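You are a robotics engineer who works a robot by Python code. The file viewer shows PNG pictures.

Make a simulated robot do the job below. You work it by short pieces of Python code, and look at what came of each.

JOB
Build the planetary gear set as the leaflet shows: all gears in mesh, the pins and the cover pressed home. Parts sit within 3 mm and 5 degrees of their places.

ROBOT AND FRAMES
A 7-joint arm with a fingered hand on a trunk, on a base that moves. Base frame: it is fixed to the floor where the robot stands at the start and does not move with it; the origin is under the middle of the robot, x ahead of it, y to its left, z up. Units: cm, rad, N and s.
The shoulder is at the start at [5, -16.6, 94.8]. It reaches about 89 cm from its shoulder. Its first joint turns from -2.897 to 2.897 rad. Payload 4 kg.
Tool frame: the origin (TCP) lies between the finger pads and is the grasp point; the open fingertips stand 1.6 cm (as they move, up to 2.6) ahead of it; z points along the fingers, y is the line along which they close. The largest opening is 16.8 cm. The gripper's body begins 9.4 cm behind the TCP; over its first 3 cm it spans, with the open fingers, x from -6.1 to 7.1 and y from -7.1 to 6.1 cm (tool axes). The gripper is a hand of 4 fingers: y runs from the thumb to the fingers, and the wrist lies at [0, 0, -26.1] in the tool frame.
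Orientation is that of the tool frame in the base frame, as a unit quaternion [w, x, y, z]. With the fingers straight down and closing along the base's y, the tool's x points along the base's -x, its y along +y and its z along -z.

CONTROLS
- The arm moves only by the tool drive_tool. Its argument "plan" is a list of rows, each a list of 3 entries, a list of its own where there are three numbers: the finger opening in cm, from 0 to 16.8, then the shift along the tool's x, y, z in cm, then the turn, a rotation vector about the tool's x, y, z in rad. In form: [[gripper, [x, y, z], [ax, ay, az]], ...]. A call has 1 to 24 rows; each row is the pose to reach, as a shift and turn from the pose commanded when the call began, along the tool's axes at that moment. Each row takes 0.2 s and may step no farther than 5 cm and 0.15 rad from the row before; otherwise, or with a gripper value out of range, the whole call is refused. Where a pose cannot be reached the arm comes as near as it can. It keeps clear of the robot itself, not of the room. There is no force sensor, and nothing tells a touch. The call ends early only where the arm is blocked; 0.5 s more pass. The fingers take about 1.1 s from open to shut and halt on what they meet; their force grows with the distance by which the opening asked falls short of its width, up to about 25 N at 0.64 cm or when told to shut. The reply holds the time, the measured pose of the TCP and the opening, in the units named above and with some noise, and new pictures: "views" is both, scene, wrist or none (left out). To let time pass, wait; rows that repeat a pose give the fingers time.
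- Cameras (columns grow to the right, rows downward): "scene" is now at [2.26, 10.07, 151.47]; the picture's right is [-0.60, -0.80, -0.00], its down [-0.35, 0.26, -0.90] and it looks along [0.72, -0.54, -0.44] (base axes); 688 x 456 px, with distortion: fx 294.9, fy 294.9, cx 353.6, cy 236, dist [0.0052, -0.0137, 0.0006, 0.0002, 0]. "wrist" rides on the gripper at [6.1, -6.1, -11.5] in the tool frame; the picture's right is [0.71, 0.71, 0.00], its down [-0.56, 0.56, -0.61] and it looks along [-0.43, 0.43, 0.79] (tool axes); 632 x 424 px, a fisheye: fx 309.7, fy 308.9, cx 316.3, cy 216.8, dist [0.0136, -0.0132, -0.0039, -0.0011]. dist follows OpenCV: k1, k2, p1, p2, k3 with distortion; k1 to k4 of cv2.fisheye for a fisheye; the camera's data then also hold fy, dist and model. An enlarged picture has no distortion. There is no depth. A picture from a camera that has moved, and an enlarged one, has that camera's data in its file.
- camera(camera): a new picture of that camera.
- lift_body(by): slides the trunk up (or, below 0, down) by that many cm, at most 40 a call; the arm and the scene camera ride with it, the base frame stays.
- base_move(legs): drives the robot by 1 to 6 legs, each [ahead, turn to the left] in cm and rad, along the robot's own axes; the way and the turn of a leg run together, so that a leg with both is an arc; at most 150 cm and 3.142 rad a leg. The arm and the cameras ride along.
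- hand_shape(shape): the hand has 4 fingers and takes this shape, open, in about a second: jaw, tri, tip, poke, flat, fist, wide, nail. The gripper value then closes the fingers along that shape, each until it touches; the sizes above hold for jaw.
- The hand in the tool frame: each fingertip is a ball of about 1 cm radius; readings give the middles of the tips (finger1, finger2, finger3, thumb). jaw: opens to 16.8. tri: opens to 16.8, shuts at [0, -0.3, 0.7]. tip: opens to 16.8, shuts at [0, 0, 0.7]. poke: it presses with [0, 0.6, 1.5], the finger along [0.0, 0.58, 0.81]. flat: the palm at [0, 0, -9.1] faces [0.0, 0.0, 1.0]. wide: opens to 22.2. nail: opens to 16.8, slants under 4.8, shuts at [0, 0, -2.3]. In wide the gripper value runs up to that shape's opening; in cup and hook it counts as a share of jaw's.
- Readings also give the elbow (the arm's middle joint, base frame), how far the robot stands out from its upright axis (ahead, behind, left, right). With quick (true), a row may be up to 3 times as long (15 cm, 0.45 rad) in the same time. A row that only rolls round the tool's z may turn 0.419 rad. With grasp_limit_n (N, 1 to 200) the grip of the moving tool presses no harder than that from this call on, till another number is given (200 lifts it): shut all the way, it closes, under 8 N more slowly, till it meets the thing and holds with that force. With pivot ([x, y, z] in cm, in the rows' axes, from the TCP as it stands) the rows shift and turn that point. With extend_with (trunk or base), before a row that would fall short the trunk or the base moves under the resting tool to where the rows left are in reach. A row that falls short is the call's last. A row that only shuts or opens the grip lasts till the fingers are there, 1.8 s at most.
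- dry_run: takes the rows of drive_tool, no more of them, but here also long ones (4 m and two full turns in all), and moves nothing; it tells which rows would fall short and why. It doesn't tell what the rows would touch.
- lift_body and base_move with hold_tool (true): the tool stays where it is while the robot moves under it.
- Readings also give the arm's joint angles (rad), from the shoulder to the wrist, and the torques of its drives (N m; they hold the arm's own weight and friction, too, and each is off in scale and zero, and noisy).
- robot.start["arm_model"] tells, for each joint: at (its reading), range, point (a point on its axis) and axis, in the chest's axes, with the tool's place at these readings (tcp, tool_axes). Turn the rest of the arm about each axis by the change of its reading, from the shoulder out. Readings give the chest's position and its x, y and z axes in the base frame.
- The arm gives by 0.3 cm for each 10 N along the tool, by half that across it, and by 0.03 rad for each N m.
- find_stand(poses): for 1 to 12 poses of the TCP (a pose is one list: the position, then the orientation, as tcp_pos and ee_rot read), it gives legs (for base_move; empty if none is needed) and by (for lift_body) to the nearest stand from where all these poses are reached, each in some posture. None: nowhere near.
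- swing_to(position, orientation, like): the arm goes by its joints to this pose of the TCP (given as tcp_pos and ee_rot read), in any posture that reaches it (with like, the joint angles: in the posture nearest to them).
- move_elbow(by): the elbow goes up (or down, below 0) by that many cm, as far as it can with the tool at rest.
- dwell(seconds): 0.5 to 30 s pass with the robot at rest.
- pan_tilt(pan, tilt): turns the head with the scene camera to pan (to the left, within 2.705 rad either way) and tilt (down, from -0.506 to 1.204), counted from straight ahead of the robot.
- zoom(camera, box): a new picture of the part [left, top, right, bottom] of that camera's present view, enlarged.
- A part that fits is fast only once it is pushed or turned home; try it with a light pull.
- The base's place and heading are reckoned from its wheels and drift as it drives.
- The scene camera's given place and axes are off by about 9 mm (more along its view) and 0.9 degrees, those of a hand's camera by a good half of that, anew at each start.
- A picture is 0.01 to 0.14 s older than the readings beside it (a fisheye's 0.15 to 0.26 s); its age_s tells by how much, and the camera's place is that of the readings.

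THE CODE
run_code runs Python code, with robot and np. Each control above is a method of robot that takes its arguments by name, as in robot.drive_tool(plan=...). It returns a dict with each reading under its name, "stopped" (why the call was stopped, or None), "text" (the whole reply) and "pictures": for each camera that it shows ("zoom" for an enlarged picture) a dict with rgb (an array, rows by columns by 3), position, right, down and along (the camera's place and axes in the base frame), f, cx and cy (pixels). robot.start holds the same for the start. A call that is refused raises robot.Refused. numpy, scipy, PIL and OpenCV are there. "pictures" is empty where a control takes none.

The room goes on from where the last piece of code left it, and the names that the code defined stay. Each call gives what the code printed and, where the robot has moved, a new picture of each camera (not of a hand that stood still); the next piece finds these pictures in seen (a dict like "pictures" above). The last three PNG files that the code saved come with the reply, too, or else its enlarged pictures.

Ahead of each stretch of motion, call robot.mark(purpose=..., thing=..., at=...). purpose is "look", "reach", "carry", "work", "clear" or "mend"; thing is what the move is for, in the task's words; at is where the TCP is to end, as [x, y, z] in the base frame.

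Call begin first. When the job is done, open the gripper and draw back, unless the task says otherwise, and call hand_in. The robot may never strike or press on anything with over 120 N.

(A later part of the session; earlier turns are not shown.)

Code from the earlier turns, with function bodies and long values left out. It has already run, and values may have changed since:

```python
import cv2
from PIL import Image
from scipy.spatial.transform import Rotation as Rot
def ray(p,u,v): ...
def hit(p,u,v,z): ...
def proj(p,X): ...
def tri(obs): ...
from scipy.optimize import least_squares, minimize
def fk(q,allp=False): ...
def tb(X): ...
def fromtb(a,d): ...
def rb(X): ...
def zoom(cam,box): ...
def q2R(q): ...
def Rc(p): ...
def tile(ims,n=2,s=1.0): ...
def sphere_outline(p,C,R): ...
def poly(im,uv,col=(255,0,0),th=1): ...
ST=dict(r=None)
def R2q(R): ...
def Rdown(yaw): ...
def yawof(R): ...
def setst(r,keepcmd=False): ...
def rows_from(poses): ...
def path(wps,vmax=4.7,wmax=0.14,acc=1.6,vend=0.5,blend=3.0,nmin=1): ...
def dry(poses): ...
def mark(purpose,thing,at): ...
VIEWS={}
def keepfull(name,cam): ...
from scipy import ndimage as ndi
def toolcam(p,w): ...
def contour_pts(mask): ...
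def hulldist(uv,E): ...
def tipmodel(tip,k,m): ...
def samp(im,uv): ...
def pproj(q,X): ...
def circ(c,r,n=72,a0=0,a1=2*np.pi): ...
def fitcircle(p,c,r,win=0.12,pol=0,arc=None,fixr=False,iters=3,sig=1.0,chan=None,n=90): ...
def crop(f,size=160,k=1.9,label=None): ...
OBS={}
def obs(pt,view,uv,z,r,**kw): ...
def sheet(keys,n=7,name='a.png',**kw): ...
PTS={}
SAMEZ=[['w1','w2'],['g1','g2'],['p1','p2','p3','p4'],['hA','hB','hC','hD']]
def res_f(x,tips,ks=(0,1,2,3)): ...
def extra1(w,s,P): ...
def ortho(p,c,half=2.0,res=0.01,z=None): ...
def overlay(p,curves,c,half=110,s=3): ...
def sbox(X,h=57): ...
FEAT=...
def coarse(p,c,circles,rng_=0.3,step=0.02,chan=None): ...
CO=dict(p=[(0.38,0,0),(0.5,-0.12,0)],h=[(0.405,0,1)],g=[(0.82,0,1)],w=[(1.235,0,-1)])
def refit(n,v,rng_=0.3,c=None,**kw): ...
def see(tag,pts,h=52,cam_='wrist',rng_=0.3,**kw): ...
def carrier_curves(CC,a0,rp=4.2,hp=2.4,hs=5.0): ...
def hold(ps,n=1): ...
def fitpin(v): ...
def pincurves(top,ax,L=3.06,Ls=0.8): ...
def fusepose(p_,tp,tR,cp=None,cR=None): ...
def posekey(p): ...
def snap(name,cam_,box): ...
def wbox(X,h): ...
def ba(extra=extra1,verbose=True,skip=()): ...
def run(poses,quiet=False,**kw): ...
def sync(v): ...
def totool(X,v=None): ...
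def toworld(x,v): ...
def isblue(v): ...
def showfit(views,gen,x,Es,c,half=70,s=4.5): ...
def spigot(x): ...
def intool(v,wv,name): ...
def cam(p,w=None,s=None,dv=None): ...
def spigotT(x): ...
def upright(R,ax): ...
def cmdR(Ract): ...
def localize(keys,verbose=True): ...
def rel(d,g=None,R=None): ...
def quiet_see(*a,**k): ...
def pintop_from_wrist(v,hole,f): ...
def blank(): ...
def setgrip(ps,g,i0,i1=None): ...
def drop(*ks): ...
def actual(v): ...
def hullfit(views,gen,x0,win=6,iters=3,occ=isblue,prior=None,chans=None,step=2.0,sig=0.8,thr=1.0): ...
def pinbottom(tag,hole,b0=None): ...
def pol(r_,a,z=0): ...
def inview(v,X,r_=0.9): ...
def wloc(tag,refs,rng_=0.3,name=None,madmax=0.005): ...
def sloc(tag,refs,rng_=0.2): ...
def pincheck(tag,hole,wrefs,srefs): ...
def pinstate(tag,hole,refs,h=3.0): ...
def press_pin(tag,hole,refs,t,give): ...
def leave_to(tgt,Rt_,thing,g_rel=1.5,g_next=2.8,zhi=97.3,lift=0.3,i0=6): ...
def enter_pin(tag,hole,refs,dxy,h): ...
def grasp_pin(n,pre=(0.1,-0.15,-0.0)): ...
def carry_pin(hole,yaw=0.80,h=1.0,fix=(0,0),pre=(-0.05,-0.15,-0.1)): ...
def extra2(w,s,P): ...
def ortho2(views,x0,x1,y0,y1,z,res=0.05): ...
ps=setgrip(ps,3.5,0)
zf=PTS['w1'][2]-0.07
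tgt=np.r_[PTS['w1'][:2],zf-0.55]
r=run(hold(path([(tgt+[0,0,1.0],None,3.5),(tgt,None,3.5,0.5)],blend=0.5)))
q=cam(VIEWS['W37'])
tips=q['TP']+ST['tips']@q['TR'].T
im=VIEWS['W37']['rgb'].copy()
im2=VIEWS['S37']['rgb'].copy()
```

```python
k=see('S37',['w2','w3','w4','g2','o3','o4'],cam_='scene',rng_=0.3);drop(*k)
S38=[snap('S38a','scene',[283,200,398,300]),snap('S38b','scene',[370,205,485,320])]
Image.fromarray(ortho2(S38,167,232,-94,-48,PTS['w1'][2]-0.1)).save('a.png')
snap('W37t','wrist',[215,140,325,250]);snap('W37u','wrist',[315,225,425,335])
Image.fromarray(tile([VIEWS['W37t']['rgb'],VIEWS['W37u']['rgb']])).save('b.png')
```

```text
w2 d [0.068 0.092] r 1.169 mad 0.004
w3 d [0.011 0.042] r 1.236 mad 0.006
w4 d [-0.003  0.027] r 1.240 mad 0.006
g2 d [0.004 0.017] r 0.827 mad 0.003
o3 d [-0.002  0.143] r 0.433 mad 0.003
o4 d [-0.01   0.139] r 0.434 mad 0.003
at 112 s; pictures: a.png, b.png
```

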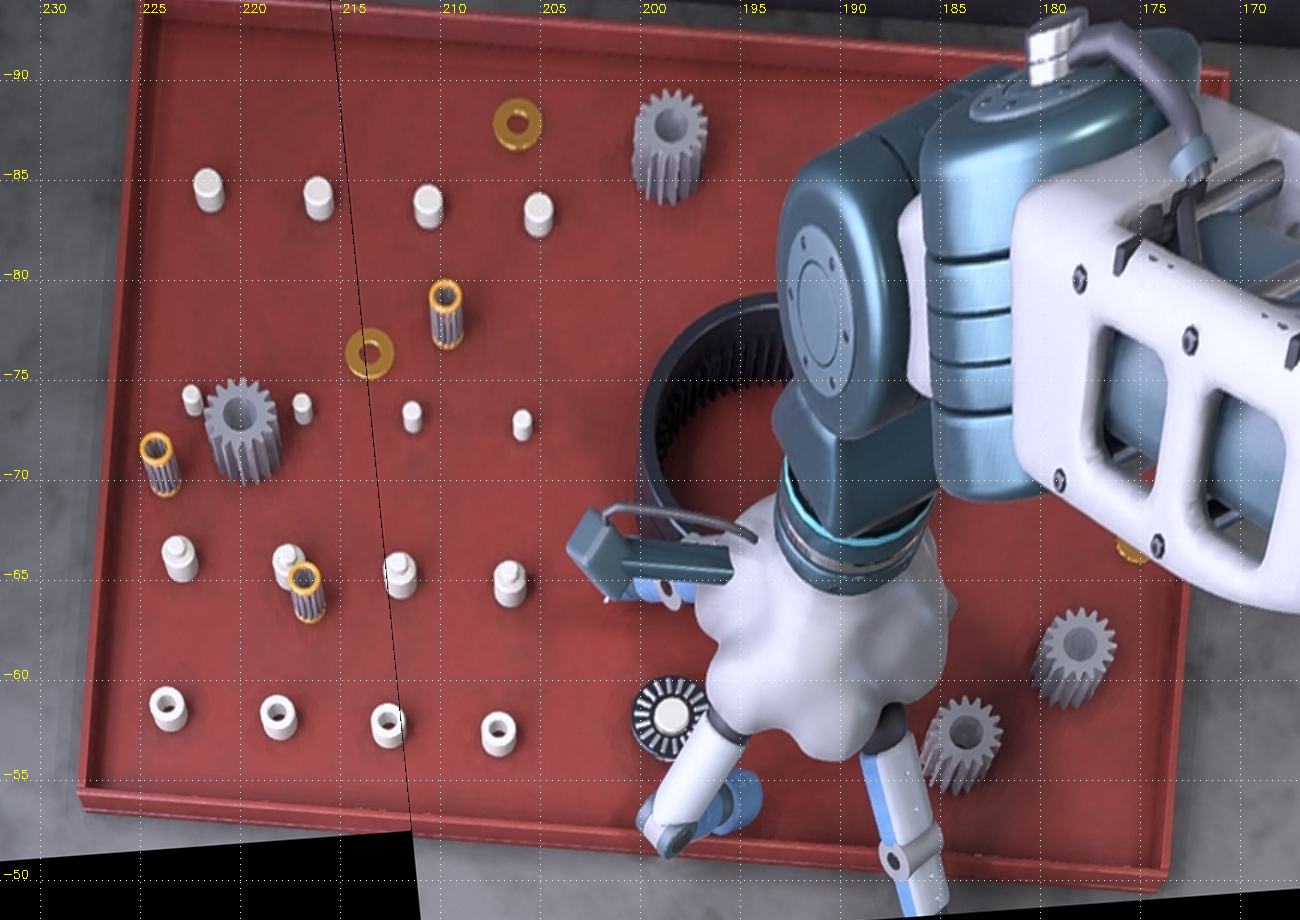

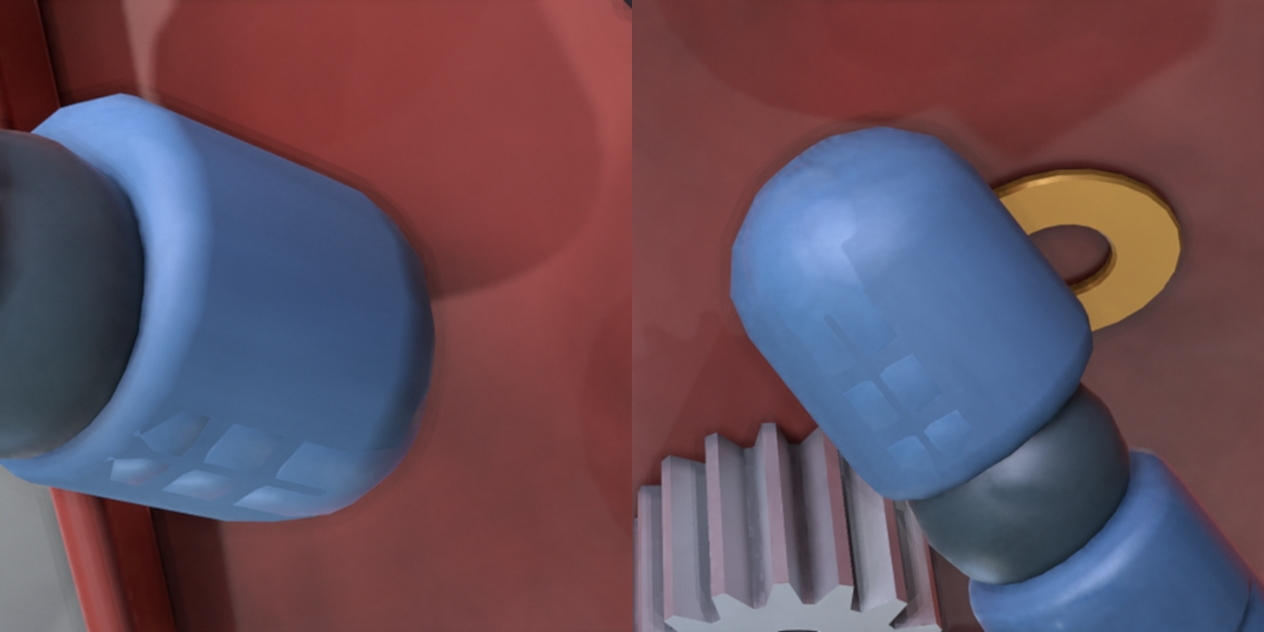

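```python
zz=PTS['w1'][2]
PTS['th']=hit(cam(VIEWS['S35b']),*proj(cam(VIEWS['S35b']),[198.4,-58.15,85.23])[0],86.55);FEAT['th']=dict(r=0.85,win=0.1,pol=-1);CO['th']=[(0.85,0,-1)]
k=[refit('th','S35b',0.4)]+see('W37',['th'],rng_=0.6,h=60)
X,e=tri([(cam(OBS[a]['p']),*OBS[a]['uv']) for a in k]);print(X,e);PTS['th']=X;FEAT['th']['r']=OBS[k[1]]['r'];sheet(k,2,name='b.png');drop(*k)
def probe(tag):
    k=quiet_see('W'+tag,['th'],rng_=0.6,h=60);f=OBS[k[0]];drop(*k)
    q=cam(f['p']);o,d=ray(q,*f['uv']);print('  th seen at',(f['c']-PTS['th']).round(3),'r %.3f'%f['r'],'fused z %.2f'%q['TP'][2],'cmd %.2f'%ST['cp'][2],ST['r']['fingertips'])
    return snap('W'+tag,'wrist',[40,0,600,340])['rgb']
ims=[probe('38')]
mark('mend','washer',ST['cp']+[0,0,-0.9])
for i in range(3):
    r=run(hold([rel([0,0,-0.3])],1));ims.append(probe('38%d'%i))
    if ST['p'][2]-ST['cp'][2]>0.6: break
Image.fromarray(tile(ims,2,0.9)).save('a.png')
```

```text
th d [ 0.02  -0.097] r 0.857 mad 0.003
th d [ 0.16  -0.253] r 0.850 mad 0.014
[198.553 -57.533  86.203] [0.04, 0.04]
  th seen at [0.034 0.064 0.   ] r 0.834 fused z 84.68 cmd 84.71 [[12.53, 0.03, -1.24], [-0.04, 2.72, -2.36], [-12.36, -0.04, -1.29], [-0.02, -2.8, -2.25]]
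t 112.9 tcp [193.01 -55.15  84.55] err [-0.07 -0.15  0.14] rot err [-0.011 -0.006 -0.004] tilt [ 0.006 -0.011] yaw -0.874 grip 3.49 rows 2 tq [0.42, -0.65, -8.65, -6.07, -0.08, -0.08, 0.15]
  th seen at [-0.085  0.147  0.   ] r 0.852 fused z 84.53 cmd 84.41 [[12.57, 0.01, -1.43], [-0.04, 2.72, -2.36], [-12.54, 0.0, -1.34], [-0.02, -2.8, -2.25]]
t 113.8 tcp [193.23 -55.29  84.5 ] err [ 0.15 -0.29  0.39] rot err [-0.018 -0.009 -0.005] tilt [ 0.009 -0.018] yaw -0.875 grip 3.49 rows 2 tq [0.81, -0.88, -7.4, -4.65, -0.1, 0.58, 0.15]
  th seen at [0.037 0.018 0.   ] r 0.858 fused z 84.41 cmd 84.11 [[12.57, 0.01, -1.43], [-0.04, 2.72, -2.36], [-12.67, 0.05, -1.47], [-0.02, -2.8, -2.25]]
t 114.8 tcp [193.07 -55.14  84.41] err [-0.01 -0.14  0.6 ] rot err [-0.012 -0.008 -0.005] tilt [ 0.007 -0.012] yaw -0.875 grip 3.49 rows 2 tq [0.66, -1.47, -6.27, -3.74, -0.38, -0.01, 0.17]
  th seen at [-0.044  0.143  0.   ] r 0.856 fused z 84.37 cmd 83.81 [[12.61, -0.05, -1.54], [-0.04, 2.72, -2.36], [-12.67, 0.05, -1.47], [-0.02, -2.8, -2.25]]
at 115 s; pictures: scene, wrist, b.png, a.png
```

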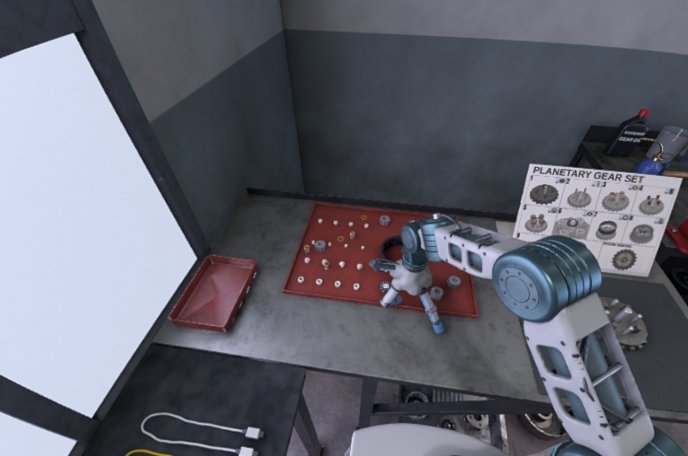

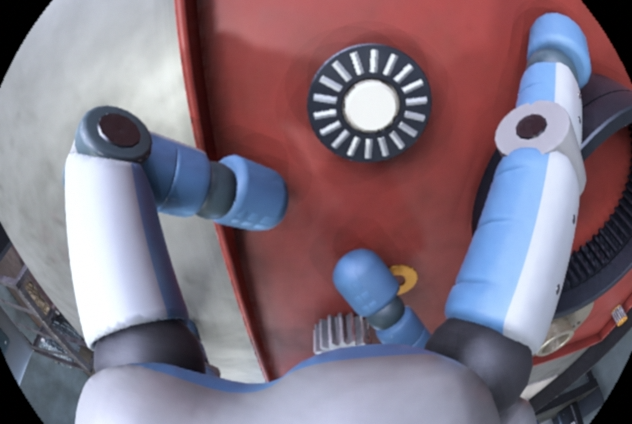

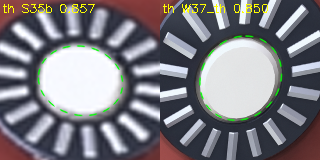

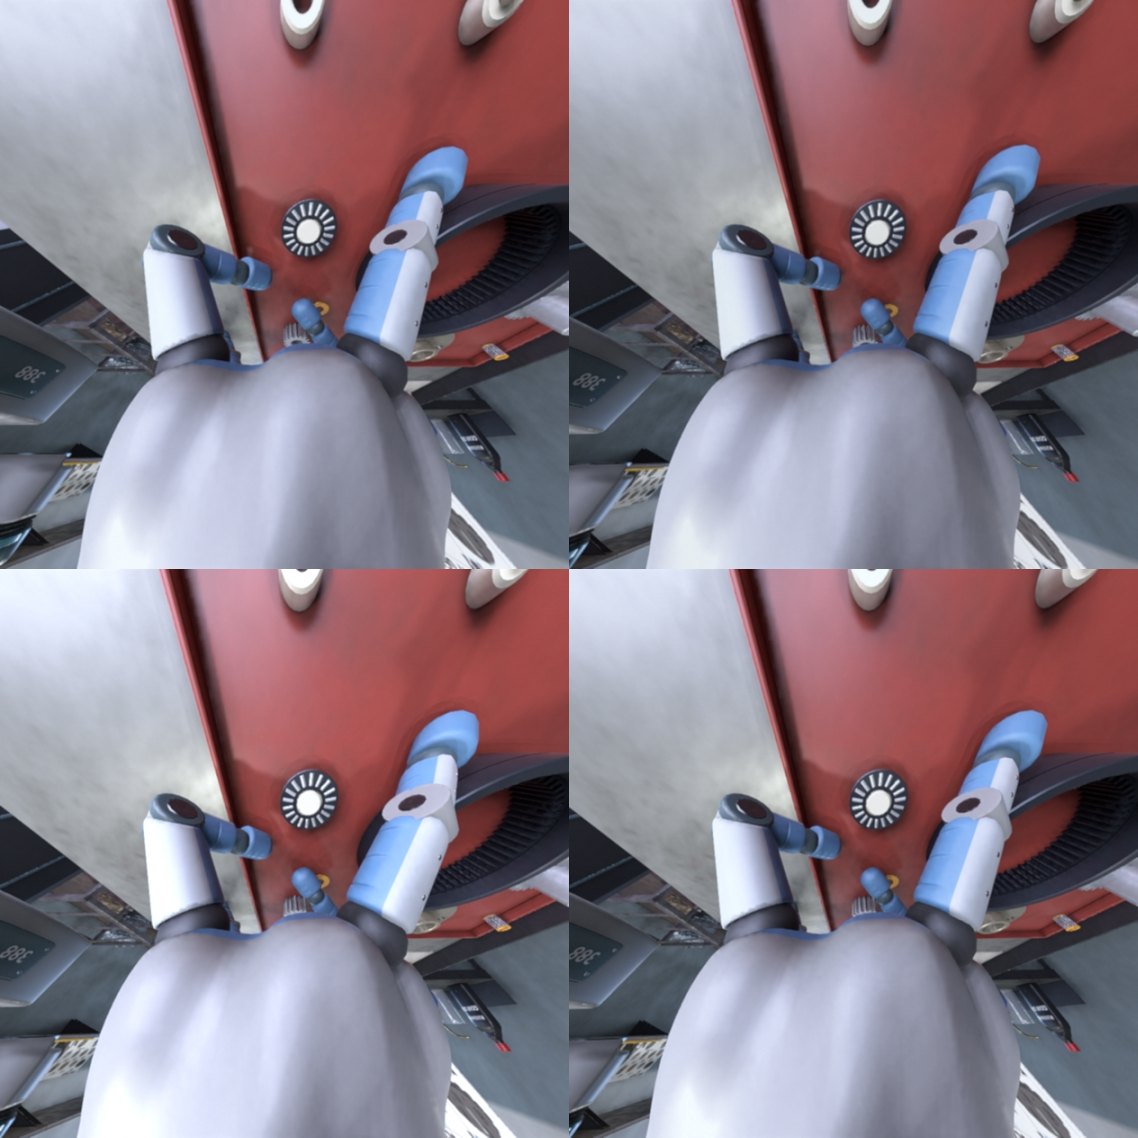

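```python
a=snap('W39t','wrist',[215,140,325,250]);b=snap('W39u','wrist',[315,225,425,335]);c=snap('W39','wrist',[215,90,415,290])
def edges(im):
    im=im.astype(float);return cv2.Canny(((ndi.gaussian_filter(im[...,2]-im[...,0],1)>15)*255).astype(np.uint8),50,150)>0
out=[]
for n,o in (('W39t','W37t'),('W39u','W37u'),('W39','W36')):
    im=VIEWS[n]['rgb'].copy();im[edges(VIEWS[o]['rgb'])]=(0,255,0);out.append(im)
Image.fromarray(tile(out,3,0.75)).save('a.png')
s_=snap('S39','scene',sbox([195,-53,88],28));s2=snap('S39b','scene',sbox([185,-46,86],28));Image.fromarray(tile([s_['rgb'],s2['rgb']])).save('b.png')
```

```text
at 115 s; pictures: a.png, b.png
```

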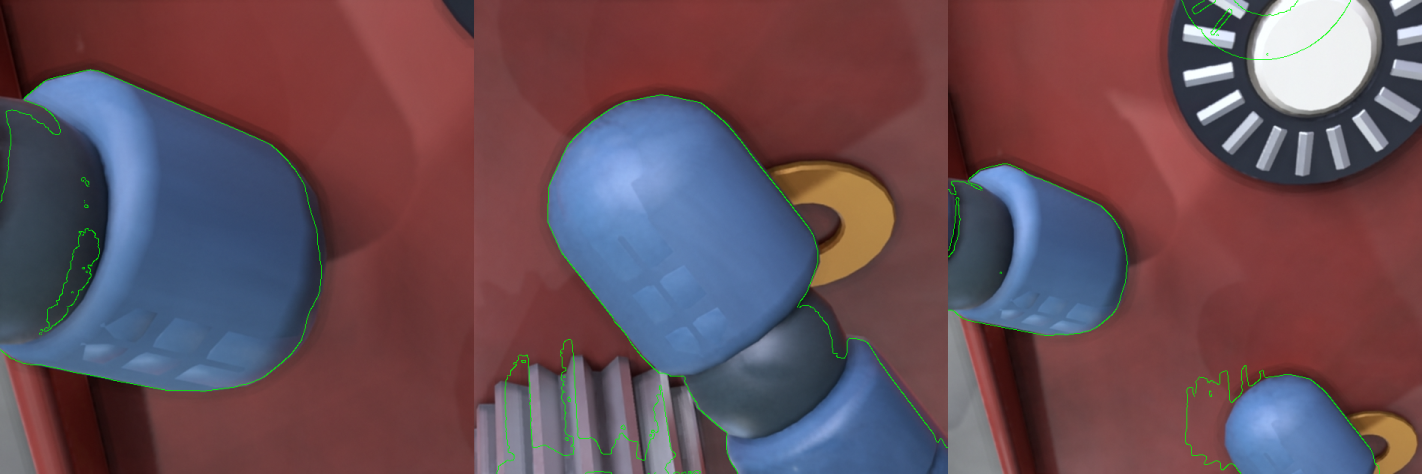

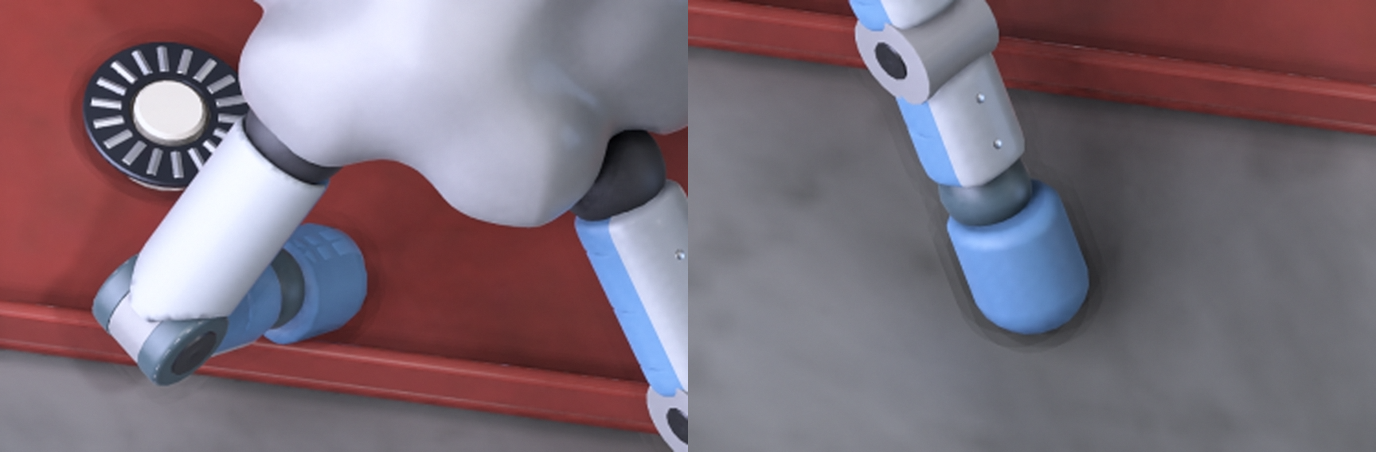

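```python
PTS['w1']=np.array([189.3,-59.26,PTS['w1'][2]])
for a in [a for a in OBS if a[0]=='w1']: OBS[('w1old',a[1])]=OBS.pop(a)
PTS['w1old']=np.array([193.08,-55.0,PTS['w1'][2]]);SAMEZ[0].append('w1old')
tgt=np.r_[PTS['w1'][:2],87.0];p0=ST['cp'].copy()
mark('mend','washer',tgt)
ps=path([(np.r_[p0[:2],90.3],None,3.5),(np.r_[tgt[:2],90.3],Rdown(np.radians(-80)),3.5),(tgt,None,3.5,1.2)],blend=1.2)
r=run(hold(ps));print(r['fingertips'])
k=see('W40',['w1','th','g1'],rng_=0.5);sheet(k,3,name='b.png')
snap('W40','wrist',[215,110,415,310]);snap('S40','scene',sbox(tgt,70))
Image.fromarray(tile([VIEWS['W40']['rgb'],VIEWS['S40']['rgb']])).save('a.png')
```

```text
t 117.5 tcp [189.35 -59.5   87.02] err [ 0.05 -0.24  0.02] rot err [-0.002  0.004 -0.003] tilt [-0.004 -0.002] yaw -1.399 grip 3.49 rows 11 tq [0.2, -0.4, -10.81, -8.43, -0.05, -0.05, 0.13]
[[12.37, 0.05, -1.3], [-0.04, 2.72, -2.36], [-12.41, 0.05, -1.29], [-0.02, -2.8, -2.25]]
w1 d [-0.568  0.115] r 1.240 mad 0.004
th d [0.097 0.252] r 0.872 mad 0.001
g1 d [-0.001 -0.088] r 0.840 mad 0.001
at 117 s; pictures: scene, wrist, b.png, a.png
```

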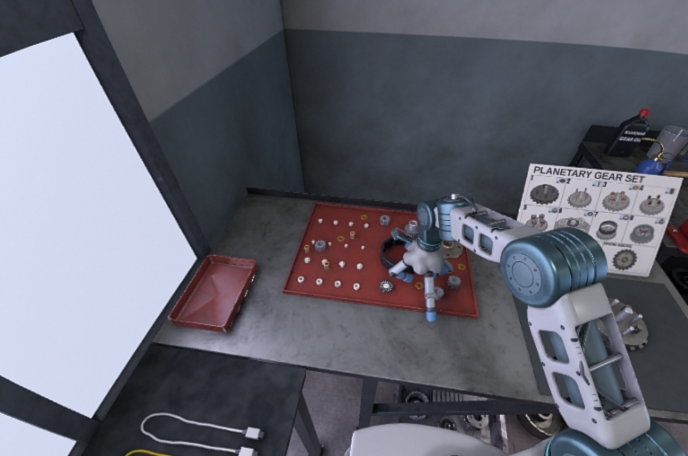

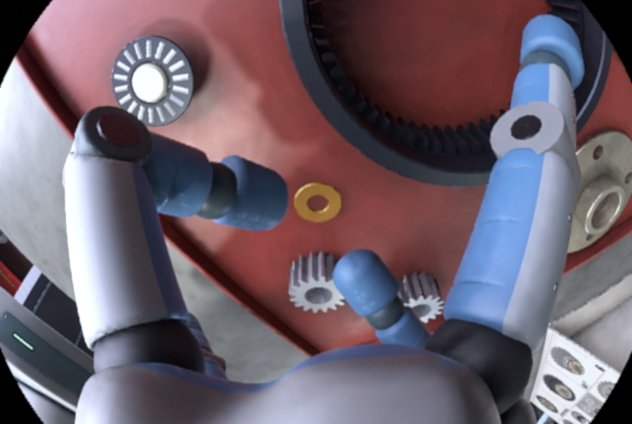

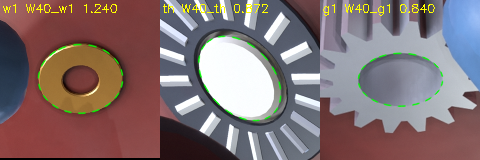

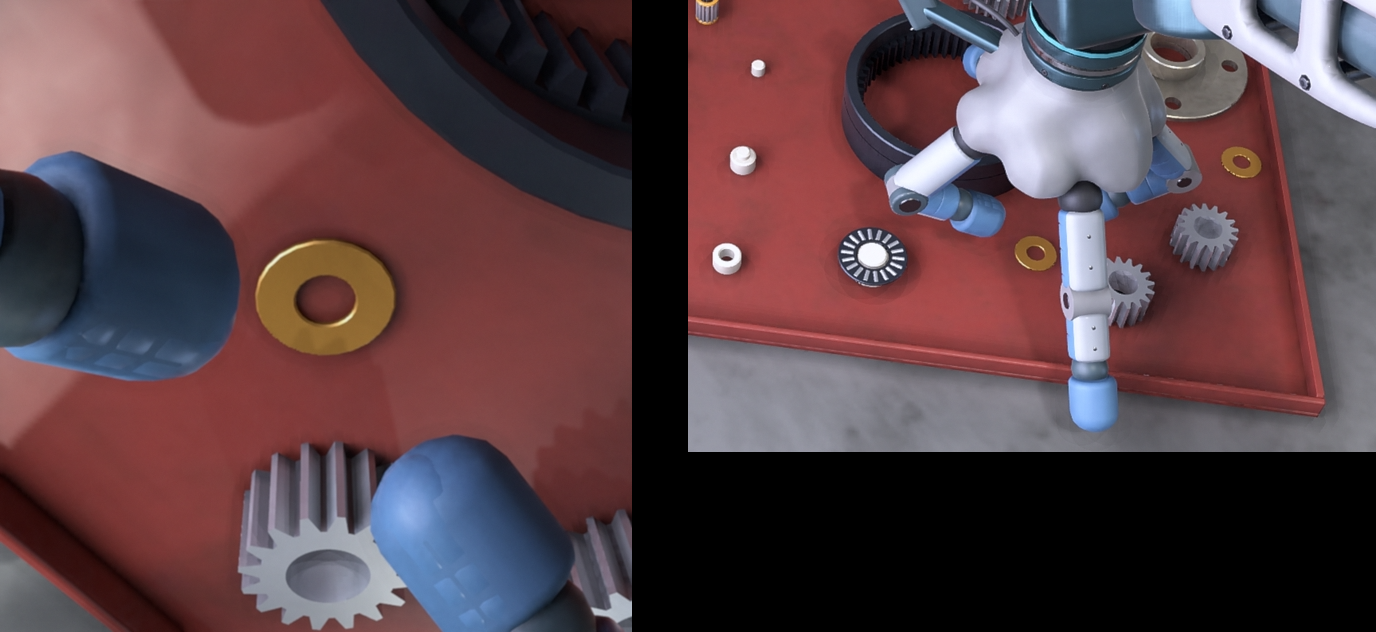

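```python
drop(*k);k1=see('S40',['g2','w2'],cam_='scene');localize(k1);drop(*k1)
a=refit('w1','S40',0.8);PTS['w1']=OBS[a]['c'].copy();drop(a)
wloc('40',['w1','g1'],rng_=0.5);actual('W40_w1');print(PTS['w1'])
def wstate(tag,n):
    k=quiet_see('W'+tag,[n],rng_=0.8,h=70);f=OBS[k[0]];drop(*k);v=k[0][1]
    print('  washer in tool',totool(f['c'],v).round(2),'moved',(f['c']-PTS[n]).round(2),'r %.3f mad %.3f'%(f['r'],f['mad']),'fused z %.2f cmd %.2f'%(cam(VIEWS[v])['TP'][2],ST['cp'][2]),ST['r']['fingertips'])
    return snap('W'+tag,'wrist',[215,130,415,330])['rgb'],f
tgt=np.r_[PTS['w1'][:2],85.5];mark('reach','washer',tgt)
r=run(hold(path([(tgt+[0,0,0.6],None,3.5,0.7),(tgt,None,3.5,0.4)],blend=0.3)));im1,f=wstate('41','w1');ims=[im1]
if np.linalg.norm(f['c']-PTS['w1'])<0.4:
    r=run(hold([rel([0,0,-0.3]),rel([0,0,-0.6])]));im2,f=wstate('42','w1');ims.append(im2)
Image.fromarray(tile(ims)).save('a.png')
```

```text
g2 d [ 0.004 -0.019] r 0.826 mad 0.003
w2 d [-0.008 -0.028] r 1.233 mad 0.006
loc scene [-0.001  0.003 -0.002] [ 0. -0. -0.] res [ 0.3 -0.1 -0.2  0.2]
w1 d [-0.579  0.232] r 1.241 mad 0.007
wloc ['w1'] [0.009 0.103 0.03 ] [ 0.  0. -0.] res [-0.2  0.1]
actual [189.431 -59.284  87.042] tilt [-0.003 -0.001] yaw -1.398 diff to cmd [ 0.131 -0.024  0.042]
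[188.721 -59.028  85.33 ]
t 118.7 tcp [188.67 -59.22  85.53] err [-0.05 -0.19  0.03] rot err [-0.002  0.004 -0.003] tilt [-0.004 -0.002] yaw -1.399 grip 3.49 rows 5 tq [0.33, -0.44, -10.76, -8.39, 0.01, -0.11, 0.14]
  washer in tool [ 0.08 -0.1   0.17] moved [ 0.06 -0.14  0.  ] r 1.228 mad 0.002 fused z 85.50 cmd 85.50 [[12.37, 0.05, -1.3], [-0.04, 2.72, -2.36], [-12.41, 0.05, -1.29], [-0.02, -2.8, -2.25]]
t 119.7 tcp [188.58 -59.22  84.98] err [-0.14 -0.19  0.08] rot err [-0.005  0.004 -0.003] tilt [-0.004 -0.005] yaw -1.399 grip 3.49 rows 3 tq [-0.03, -0.33, -10.68, -8.14, -0.15, 0.02, 0.16]
  washer in tool [-0.03 -0.11 -0.44] moved [ 0.04 -0.04  0.  ] r 1.238 mad 0.003 fused z 84.89 cmd 84.90 [[12.46, -0.02, -1.39], [-0.04, 2.72, -2.36], [-12.41, 0.05, -1.29], [-0.02, -2.8, -2.25]]
at 120 s; pictures: scene, wrist, a.png
```

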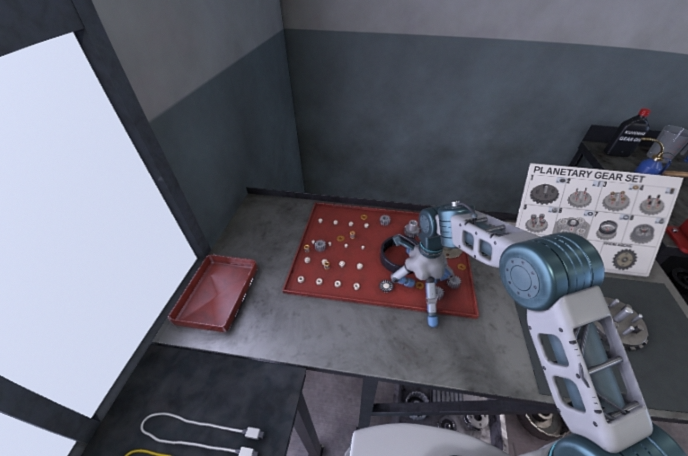

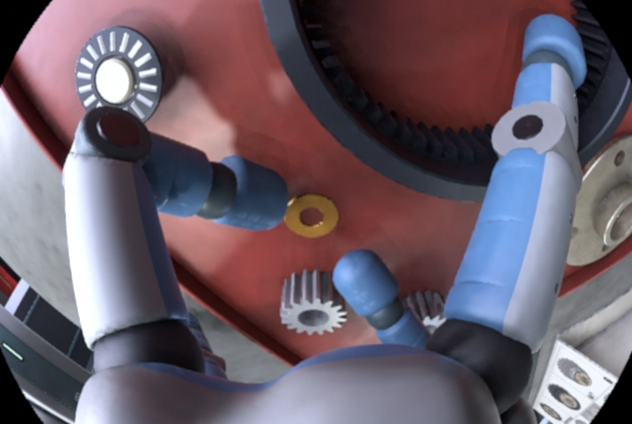

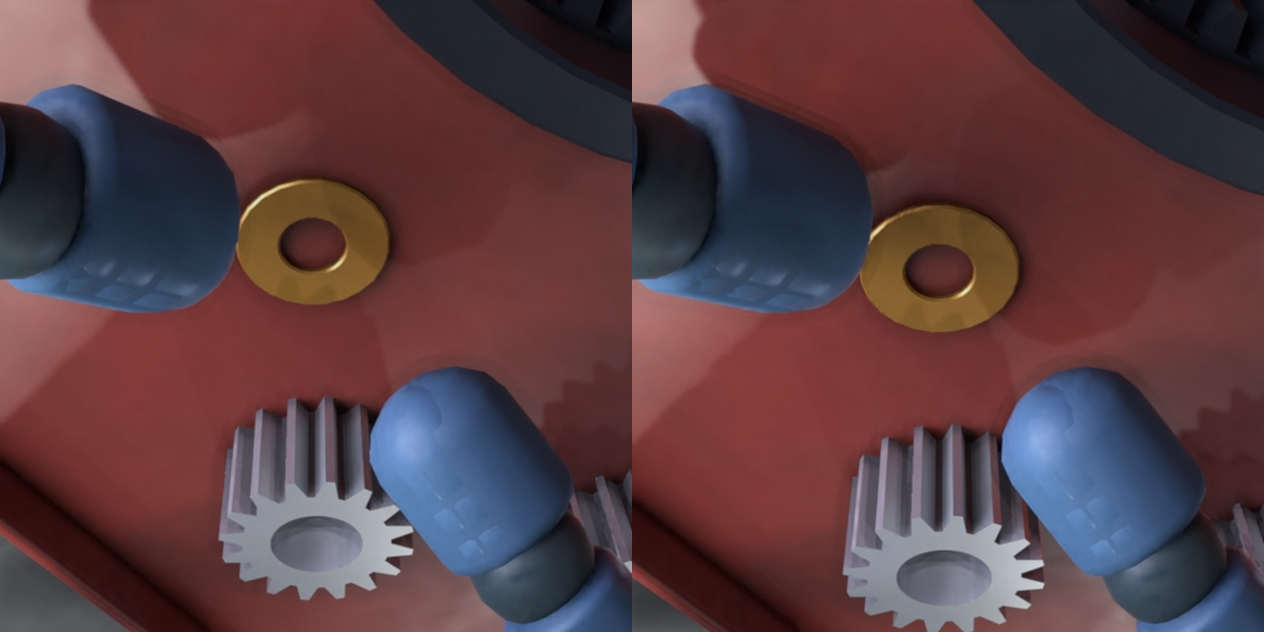

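```python
mark('reach','washer',np.r_[PTS['w1'][:2],83.9]);ims=[]
base=ST['tips'].copy()
for i,dz in enumerate((-0.4,-0.6,-0.5,-0.4)):
    r=run(hold([rel([0.02,0,dz])]));im,f=wstate('43%d'%i,'w1');ims.append(im)
    if np.linalg.norm(f['c']-PTS['w1'])>0.45 or np.abs(ST['tips'][[1,3]]-base[[1,3]]).max()>0.01: break
Image.fromarray(tile(ims,2,0.8)).save('a.png')
```

```text
t 120.4 tcp [188.57 -59.13  84.67] err [-0.17 -0.1   0.17] rot err [-0.005  0.004 -0.003] tilt [-0.004 -0.005] yaw -1.399 grip 3.49 rows 2 tq [0.64, -0.83, -10.18, -7.1, -0.16, 0.08, 0.18]
  washer in tool [-0.01 -0.11 -0.7 ] moved [-0.    0.04  0.  ] r 1.235 mad 0.004 fused z 84.63 cmd 84.50 [[12.54, 0.03, -1.5], [-0.04, 2.72, -2.36], [-12.37, 0.0, -1.25], [-0.02, -2.8, -2.25]]
t 121.3 tcp [188.71 -59.25  84.45] err [-0.05 -0.22  0.55] rot err [-0.014 -0.001 -0.005] tilt [ 0.001 -0.014] yaw -1.401 grip 3.49 rows 2 tq [-0.57, -0.33, -7.24, -5.42, -0.32, 0.08, 0.14]
  washer in tool [ 0.03 -0.07 -0.95] moved [ 0.01 -0.16  0.  ] r 1.237 mad 0.003 fused z 84.38 cmd 83.90 [[12.67, 0.03, -1.47], [-0.04, 2.72, -2.36], [-12.64, -0.04, -1.54], [-0.02, -2.8, -2.25]]
t 122.3 tcp [188.69 -59.5   84.47] err [-0.09 -0.47  1.07] rot err [-0.023 -0.002 -0.003] tilt [ 0.002 -0.023] yaw -1.399 grip 3.49 rows 2 tq [-0.79, -0.94, -4.57, -2.63, -0.72, 0.62, 0.17]
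  washer in tool [-0.25 -0.04 -1.05] moved [-0.02 -0.03  0.  ] r 1.240 mad 0.003 fused z 84.29 cmd 83.40 [[12.6, -0.07, -1.54], [-0.04, 2.72, -2.36], [-12.81, 0.05, -1.75], [-0.02, -2.8, -2.25]]
t 123.2 tcp [188.69 -59.46  84.48] err [-0.11 -0.43  1.48] rot err [-0.021 -0.    -0.003] tilt [ 0.    -0.021] yaw -1.399 grip 3.49 rows 2 tq [-0.26, -1.87, -2.65, -0.75, -0.39, -0.55, 0.12]
  washer in tool [-0.15 -0.02 -1.03] moved [-0.03 -0.09  0.  ] r 1.242 mad 0.003 fused z 84.30 cmd 83.00 [[12.6, -0.07, -1.54], [-0.04, 2.72, -2.36], [-12.71, 0.04, -1.7], [-0.02, -2.8, -2.25]]
at 123 s; pictures: scene, wrist, a.png
```

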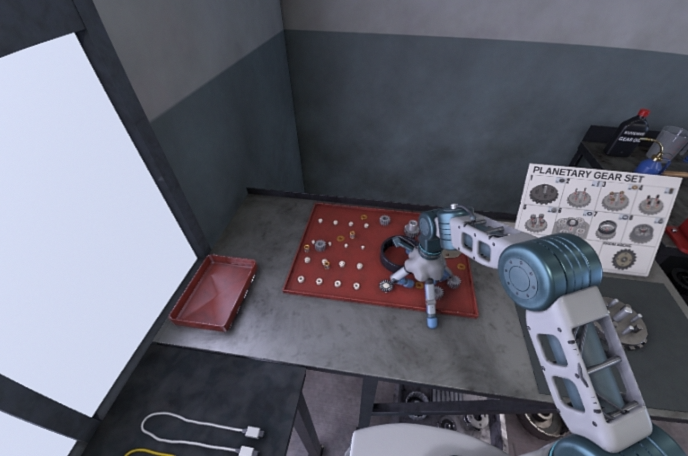

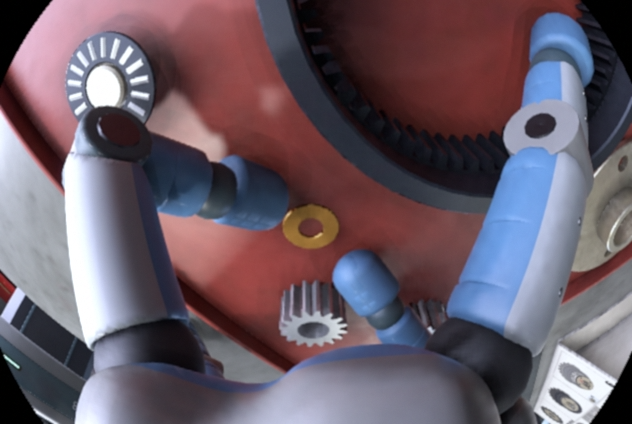

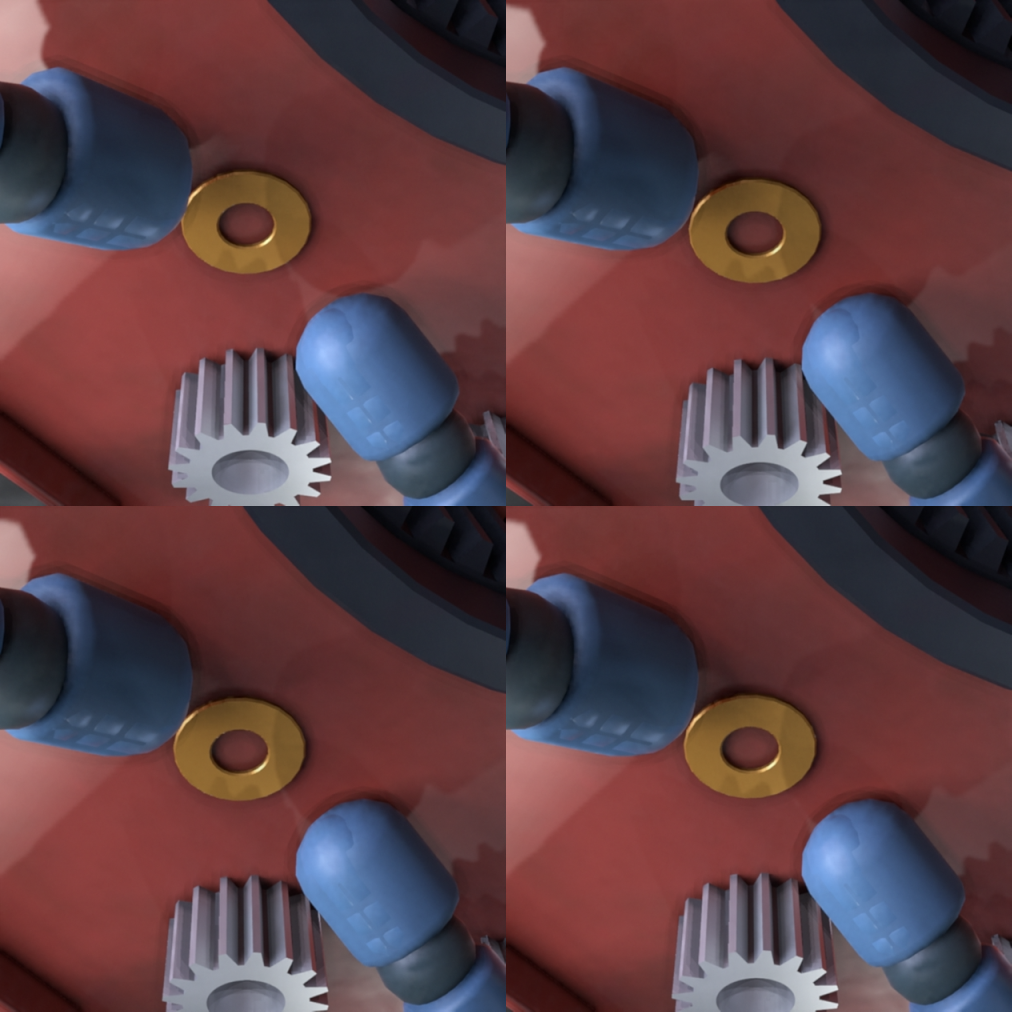

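```python
mark('reach','washer',np.r_[PTS['w1'][:2],84.3])
r=run([rel([0,0,0.4]),rel([0,0,0.4],0),rel([0,0,0.4],0)],grasp_limit_n=5);im,f=wstate('44','w1')
snap('S44','scene',sbox(PTS['w1'],30))
Image.fromarray(tile([im,VIEWS['S44']['rgb']])).save('a.png')
```

```text
t 125.0 tcp [188.78 -59.37  84.21] err [-0.02 -0.34  0.81] rot err [-0.011 -0.001 -0.003] tilt [ 0.001 -0.011] yaw -1.399 grip 1.37 rows 3 tq [-0.28, -0.68, -5.23, -3.16, -0.37, 0.19, 0.18]
  washer in tool [-0.15  0.02 -1.15] moved [-0.01 -0.06  0.  ] r 1.251 mad 0.007 fused z 84.19 cmd 83.40 [[12.93, 0.06, -1.68], [0.02, 1.84, -2.2], [-12.71, 0.04, -1.7], [-0.03, -1.72, -2.29]]
at 125 s; pictures: scene, wrist, a.png
```

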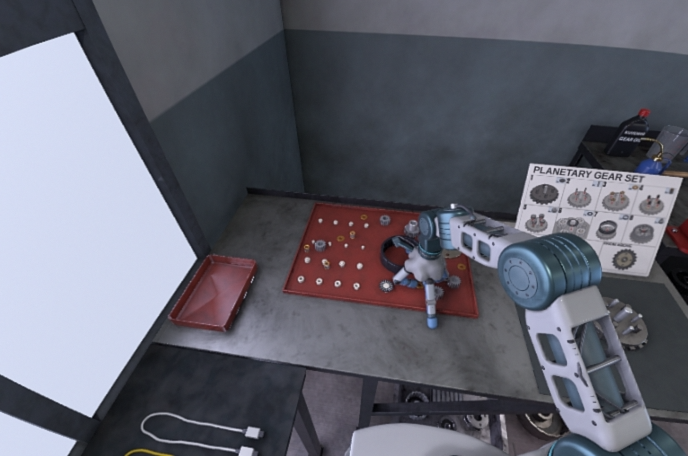

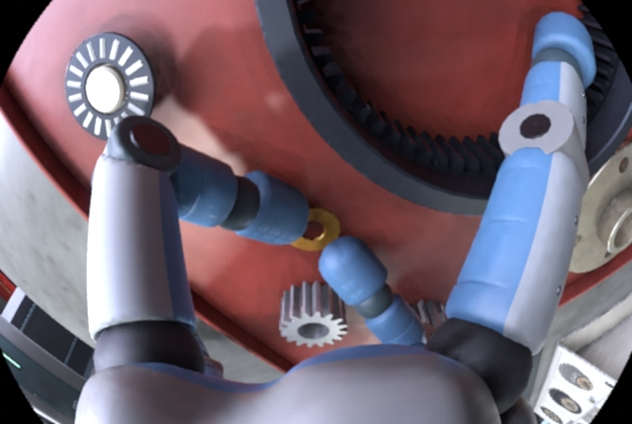

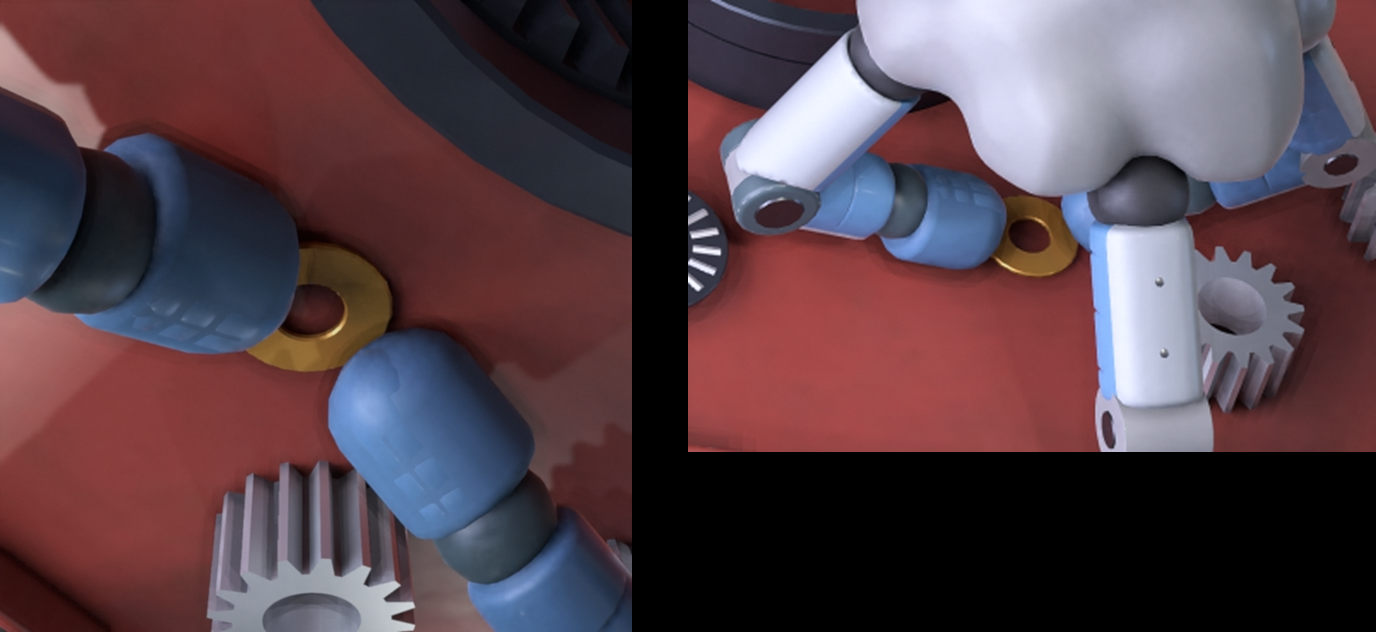

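```python
mark('carry','washer',np.r_[PTS['w1'][:2],86.6])
r=run(hold([rel([0,0,0.8*i]) for i in (1,2,3,4)]));print(r['fingertips'])
snap('W45','wrist',[235,150,395,310]);snap('S45','scene',sbox(PTS['w1']+[0,0,1],30))
Image.fromarray(tile([VIEWS['W45']['rgb'],VIEWS['S45']['rgb']])).save('a.png')
```

```text
t 126.3 tcp [188.76 -59.14  86.53] err [-0.04 -0.11 -0.07] rot err [-0.     0.003 -0.003] tilt [-0.003 -0.   ] yaw -1.399 grip 1.36 rows 5 tq [0.2, -0.1, -10.79, -8.54, -0.02, 0.05, 0.17]
[[10.77, -0.05, -0.03], [0.02, 1.84, -2.2], [-10.62, -0.04, 0.1], [-0.03, -1.72, -2.29]]
at 126 s; pictures: scene, wrist, a.png
```

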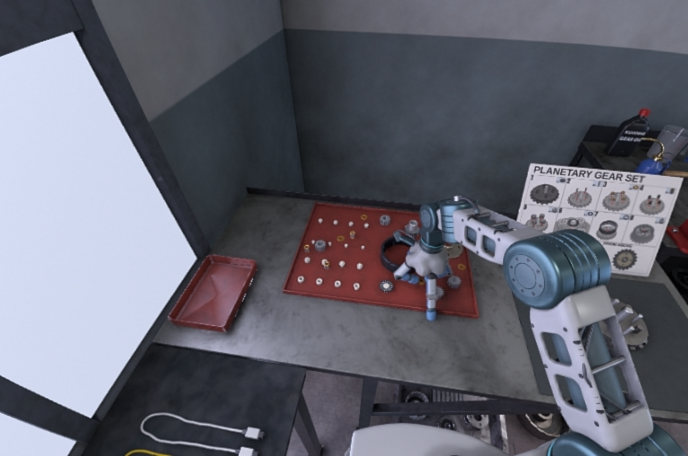

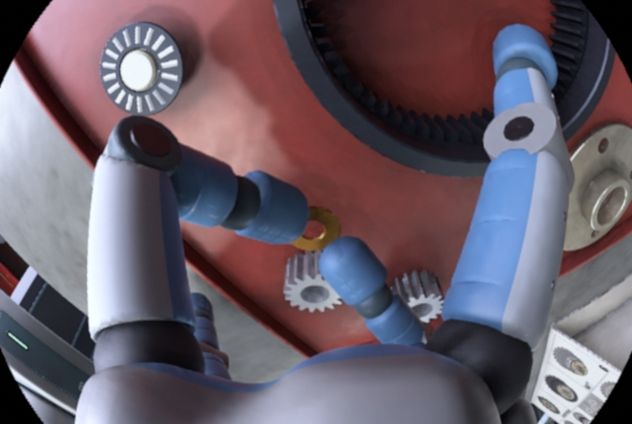

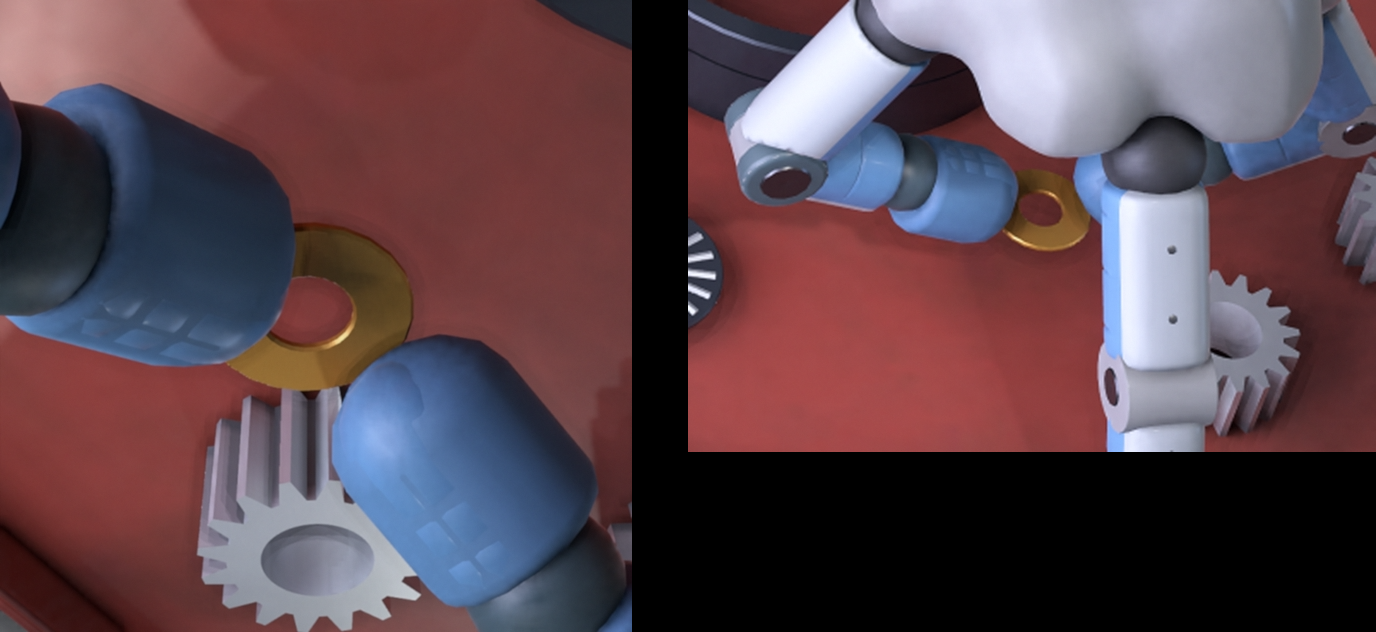

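```python
def gold(v): return (v[...,1]-v[...,2])/(v[...,1]+v[...,2]+10)
def ringfit(views,c0,radii,n0=(0,0,1),win=0.15,score=None,occ=isblue,zprior=None,tiltsd=0.3,iters=4,freer=True):
    """radii: list of (r,sign): sign=+1 if the part lies inside that circle. x=(centre, tilt x, tilt y, radii)"""
    score=score or (lambda im:gold(im)[...,None]*200)
    qs=[cam(VIEWS[v]) for v in views];rgbs=[cv2.GaussianBlur(VIEWS[v]['rgb'].astype(np.float32),(0,0),0.9) for v in views];ims=[score(i).astype(np.float32) for i in rgbs]
    x=np.r_[c0,0,0,[r_ for r_,s in radii]];t=np.linspace(0,2*np.pi,90,endpoint=False);D0=np.c_[np.cos(t),np.sin(t),0*t];x00=x.copy()
    for it in range(iters):
        w=win if it<2 else win*0.5;R=Rot.from_rotvec([x[3],x[4],0]).as_matrix();D=D0@R.T;Es=[]
        for vi,(q,im,rgb) in enumerate(zip(qs,ims,rgbs)):
            for j,(r_,s) in enumerate(radii):
                o=np.linspace(-w,w,41);uv=pproj(q,x[:3]+(x[5+j]+o)[None,:,None]*D[:,None]);g=-s*np.gradient(samp(im,uv)[...,0],axis=1)
                if occ is not None: g=g*~ndi.binary_dilation(occ(samp(rgb,uv)),np.ones((1,13)))
                k=g[:,1:-1].argmax(1)+1;i=np.arange(90);a,b,d=g[i,k-1],g[i,k],g[i,k+1];off=np.clip(0.5*(a-d)/np.minimum(a-2*b+d,-1e-9),-1,1)
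                ok=(b>0.3*np.percentile(b,80))&(b>0.3)&(a>0)&(d>0);E=(uv[i,k]+off[:,None]*(uv[i,k+1]-uv[i,k-1])/2)[ok]
                if len(E): Es.append((vi,j,E,np.array([ray(q,*e)[1] for e in E])))
        def f(x):
            n=Rot.from_rotvec([x[3],x[4],0]).as_matrix()[:,2];out=[]
            for vi,j,E,dirs in Es:
                o_=qs[vi]['position'];P=o_+dirs*(((x[:3]-o_)@n)/(dirs@n))[:,None];out.append((np.linalg.norm(P-x[:3],axis=1)-x[5+j])/(np.linalg.norm(x[:3]-o_)/qs[vi]['f'])/2)
            return np.r_[np.concatenate(out),x[3:5]/tiltsd,(x[2]-c0[2])/(zprior or 0.5),(x[5:]-x00[5:])/(0.03 if freer else 0.001)]
        so=least_squares(f,x,loss='cauchy',f_scale=0.7,x_scale=0.02);x=so.x
    outs=[]
    for vi,v in enumerate(views):
        R=Rot.from_rotvec([x[3],x[4],0]).as_matrix();half=np.ptp(proj(qs[vi],circ(x[:3],x[5:].max()))[:,0])*0.8
        im=overlay(VIEWS[v],[x[:3]+circ([0,0,0],r_)@R.T for r_ in x[5:]],x[:3],half,200/half);outs.append(im)
    return x,tile(outs,len(outs))
k1=see('S45',['g2','w2'],cam_='scene');localize(k1);drop(*k1)
PTS['th']=np.array([198.553,-57.533,86.203]);wloc('45',['g1','g2'],rng_=0.4,madmax=0.008);actual('W45')
x,im=ringfit(['W45','S45'],toworld([-0.15,0.02,-1.12],'W45'),[(1.24,1),(0.53,-1)]);print(x,totool(x[:3],'W45'));Image.fromarray(im).save('a.png')
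x1,im=ringfit(['W45'],toworld([-0.15,0.02,-1.12],'W45'),[(1.24,1),(0.53,-1)],zprior=0.01);print(x1,totool(x1[:3],'W45'))
x0_,im=ringfit(['W42'],PTS['w1'],[(1.24,1),(0.53,-1)],zprior=0.01);print('on the floor',x0_)
```

```text
g2 d [ 0.009 -0.015] r 0.822 mad 0.003
w2 d [-0.005 -0.03 ] r 1.231 mad 0.006
loc scene [-0.002  0.002 -0.002] [ 0.  0. -0.] res [ 0.3 -0.2 -0.3  0.3]
wloc ['g2'] [-0.014 -0.012  0.018] [-0.  0.  0.] res [0. 0.]
actual [188.702 -59.06   86.573] tilt [-0.003 -0.001] yaw -1.399 diff to cmd [-0.099 -0.032 -0.027]
[188.659 -58.93   87.699   0.014  -0.007   1.263   0.521] [-0.135  0.023 -1.127]
[188.648 -58.935  87.693   0.045  -0.006   1.242   0.518] [-0.132  0.035 -1.12 ]
on the floor [188.785 -59.075  85.33    0.004   0.016   1.258   0.495]
at 126 s; pictures: a.png
```

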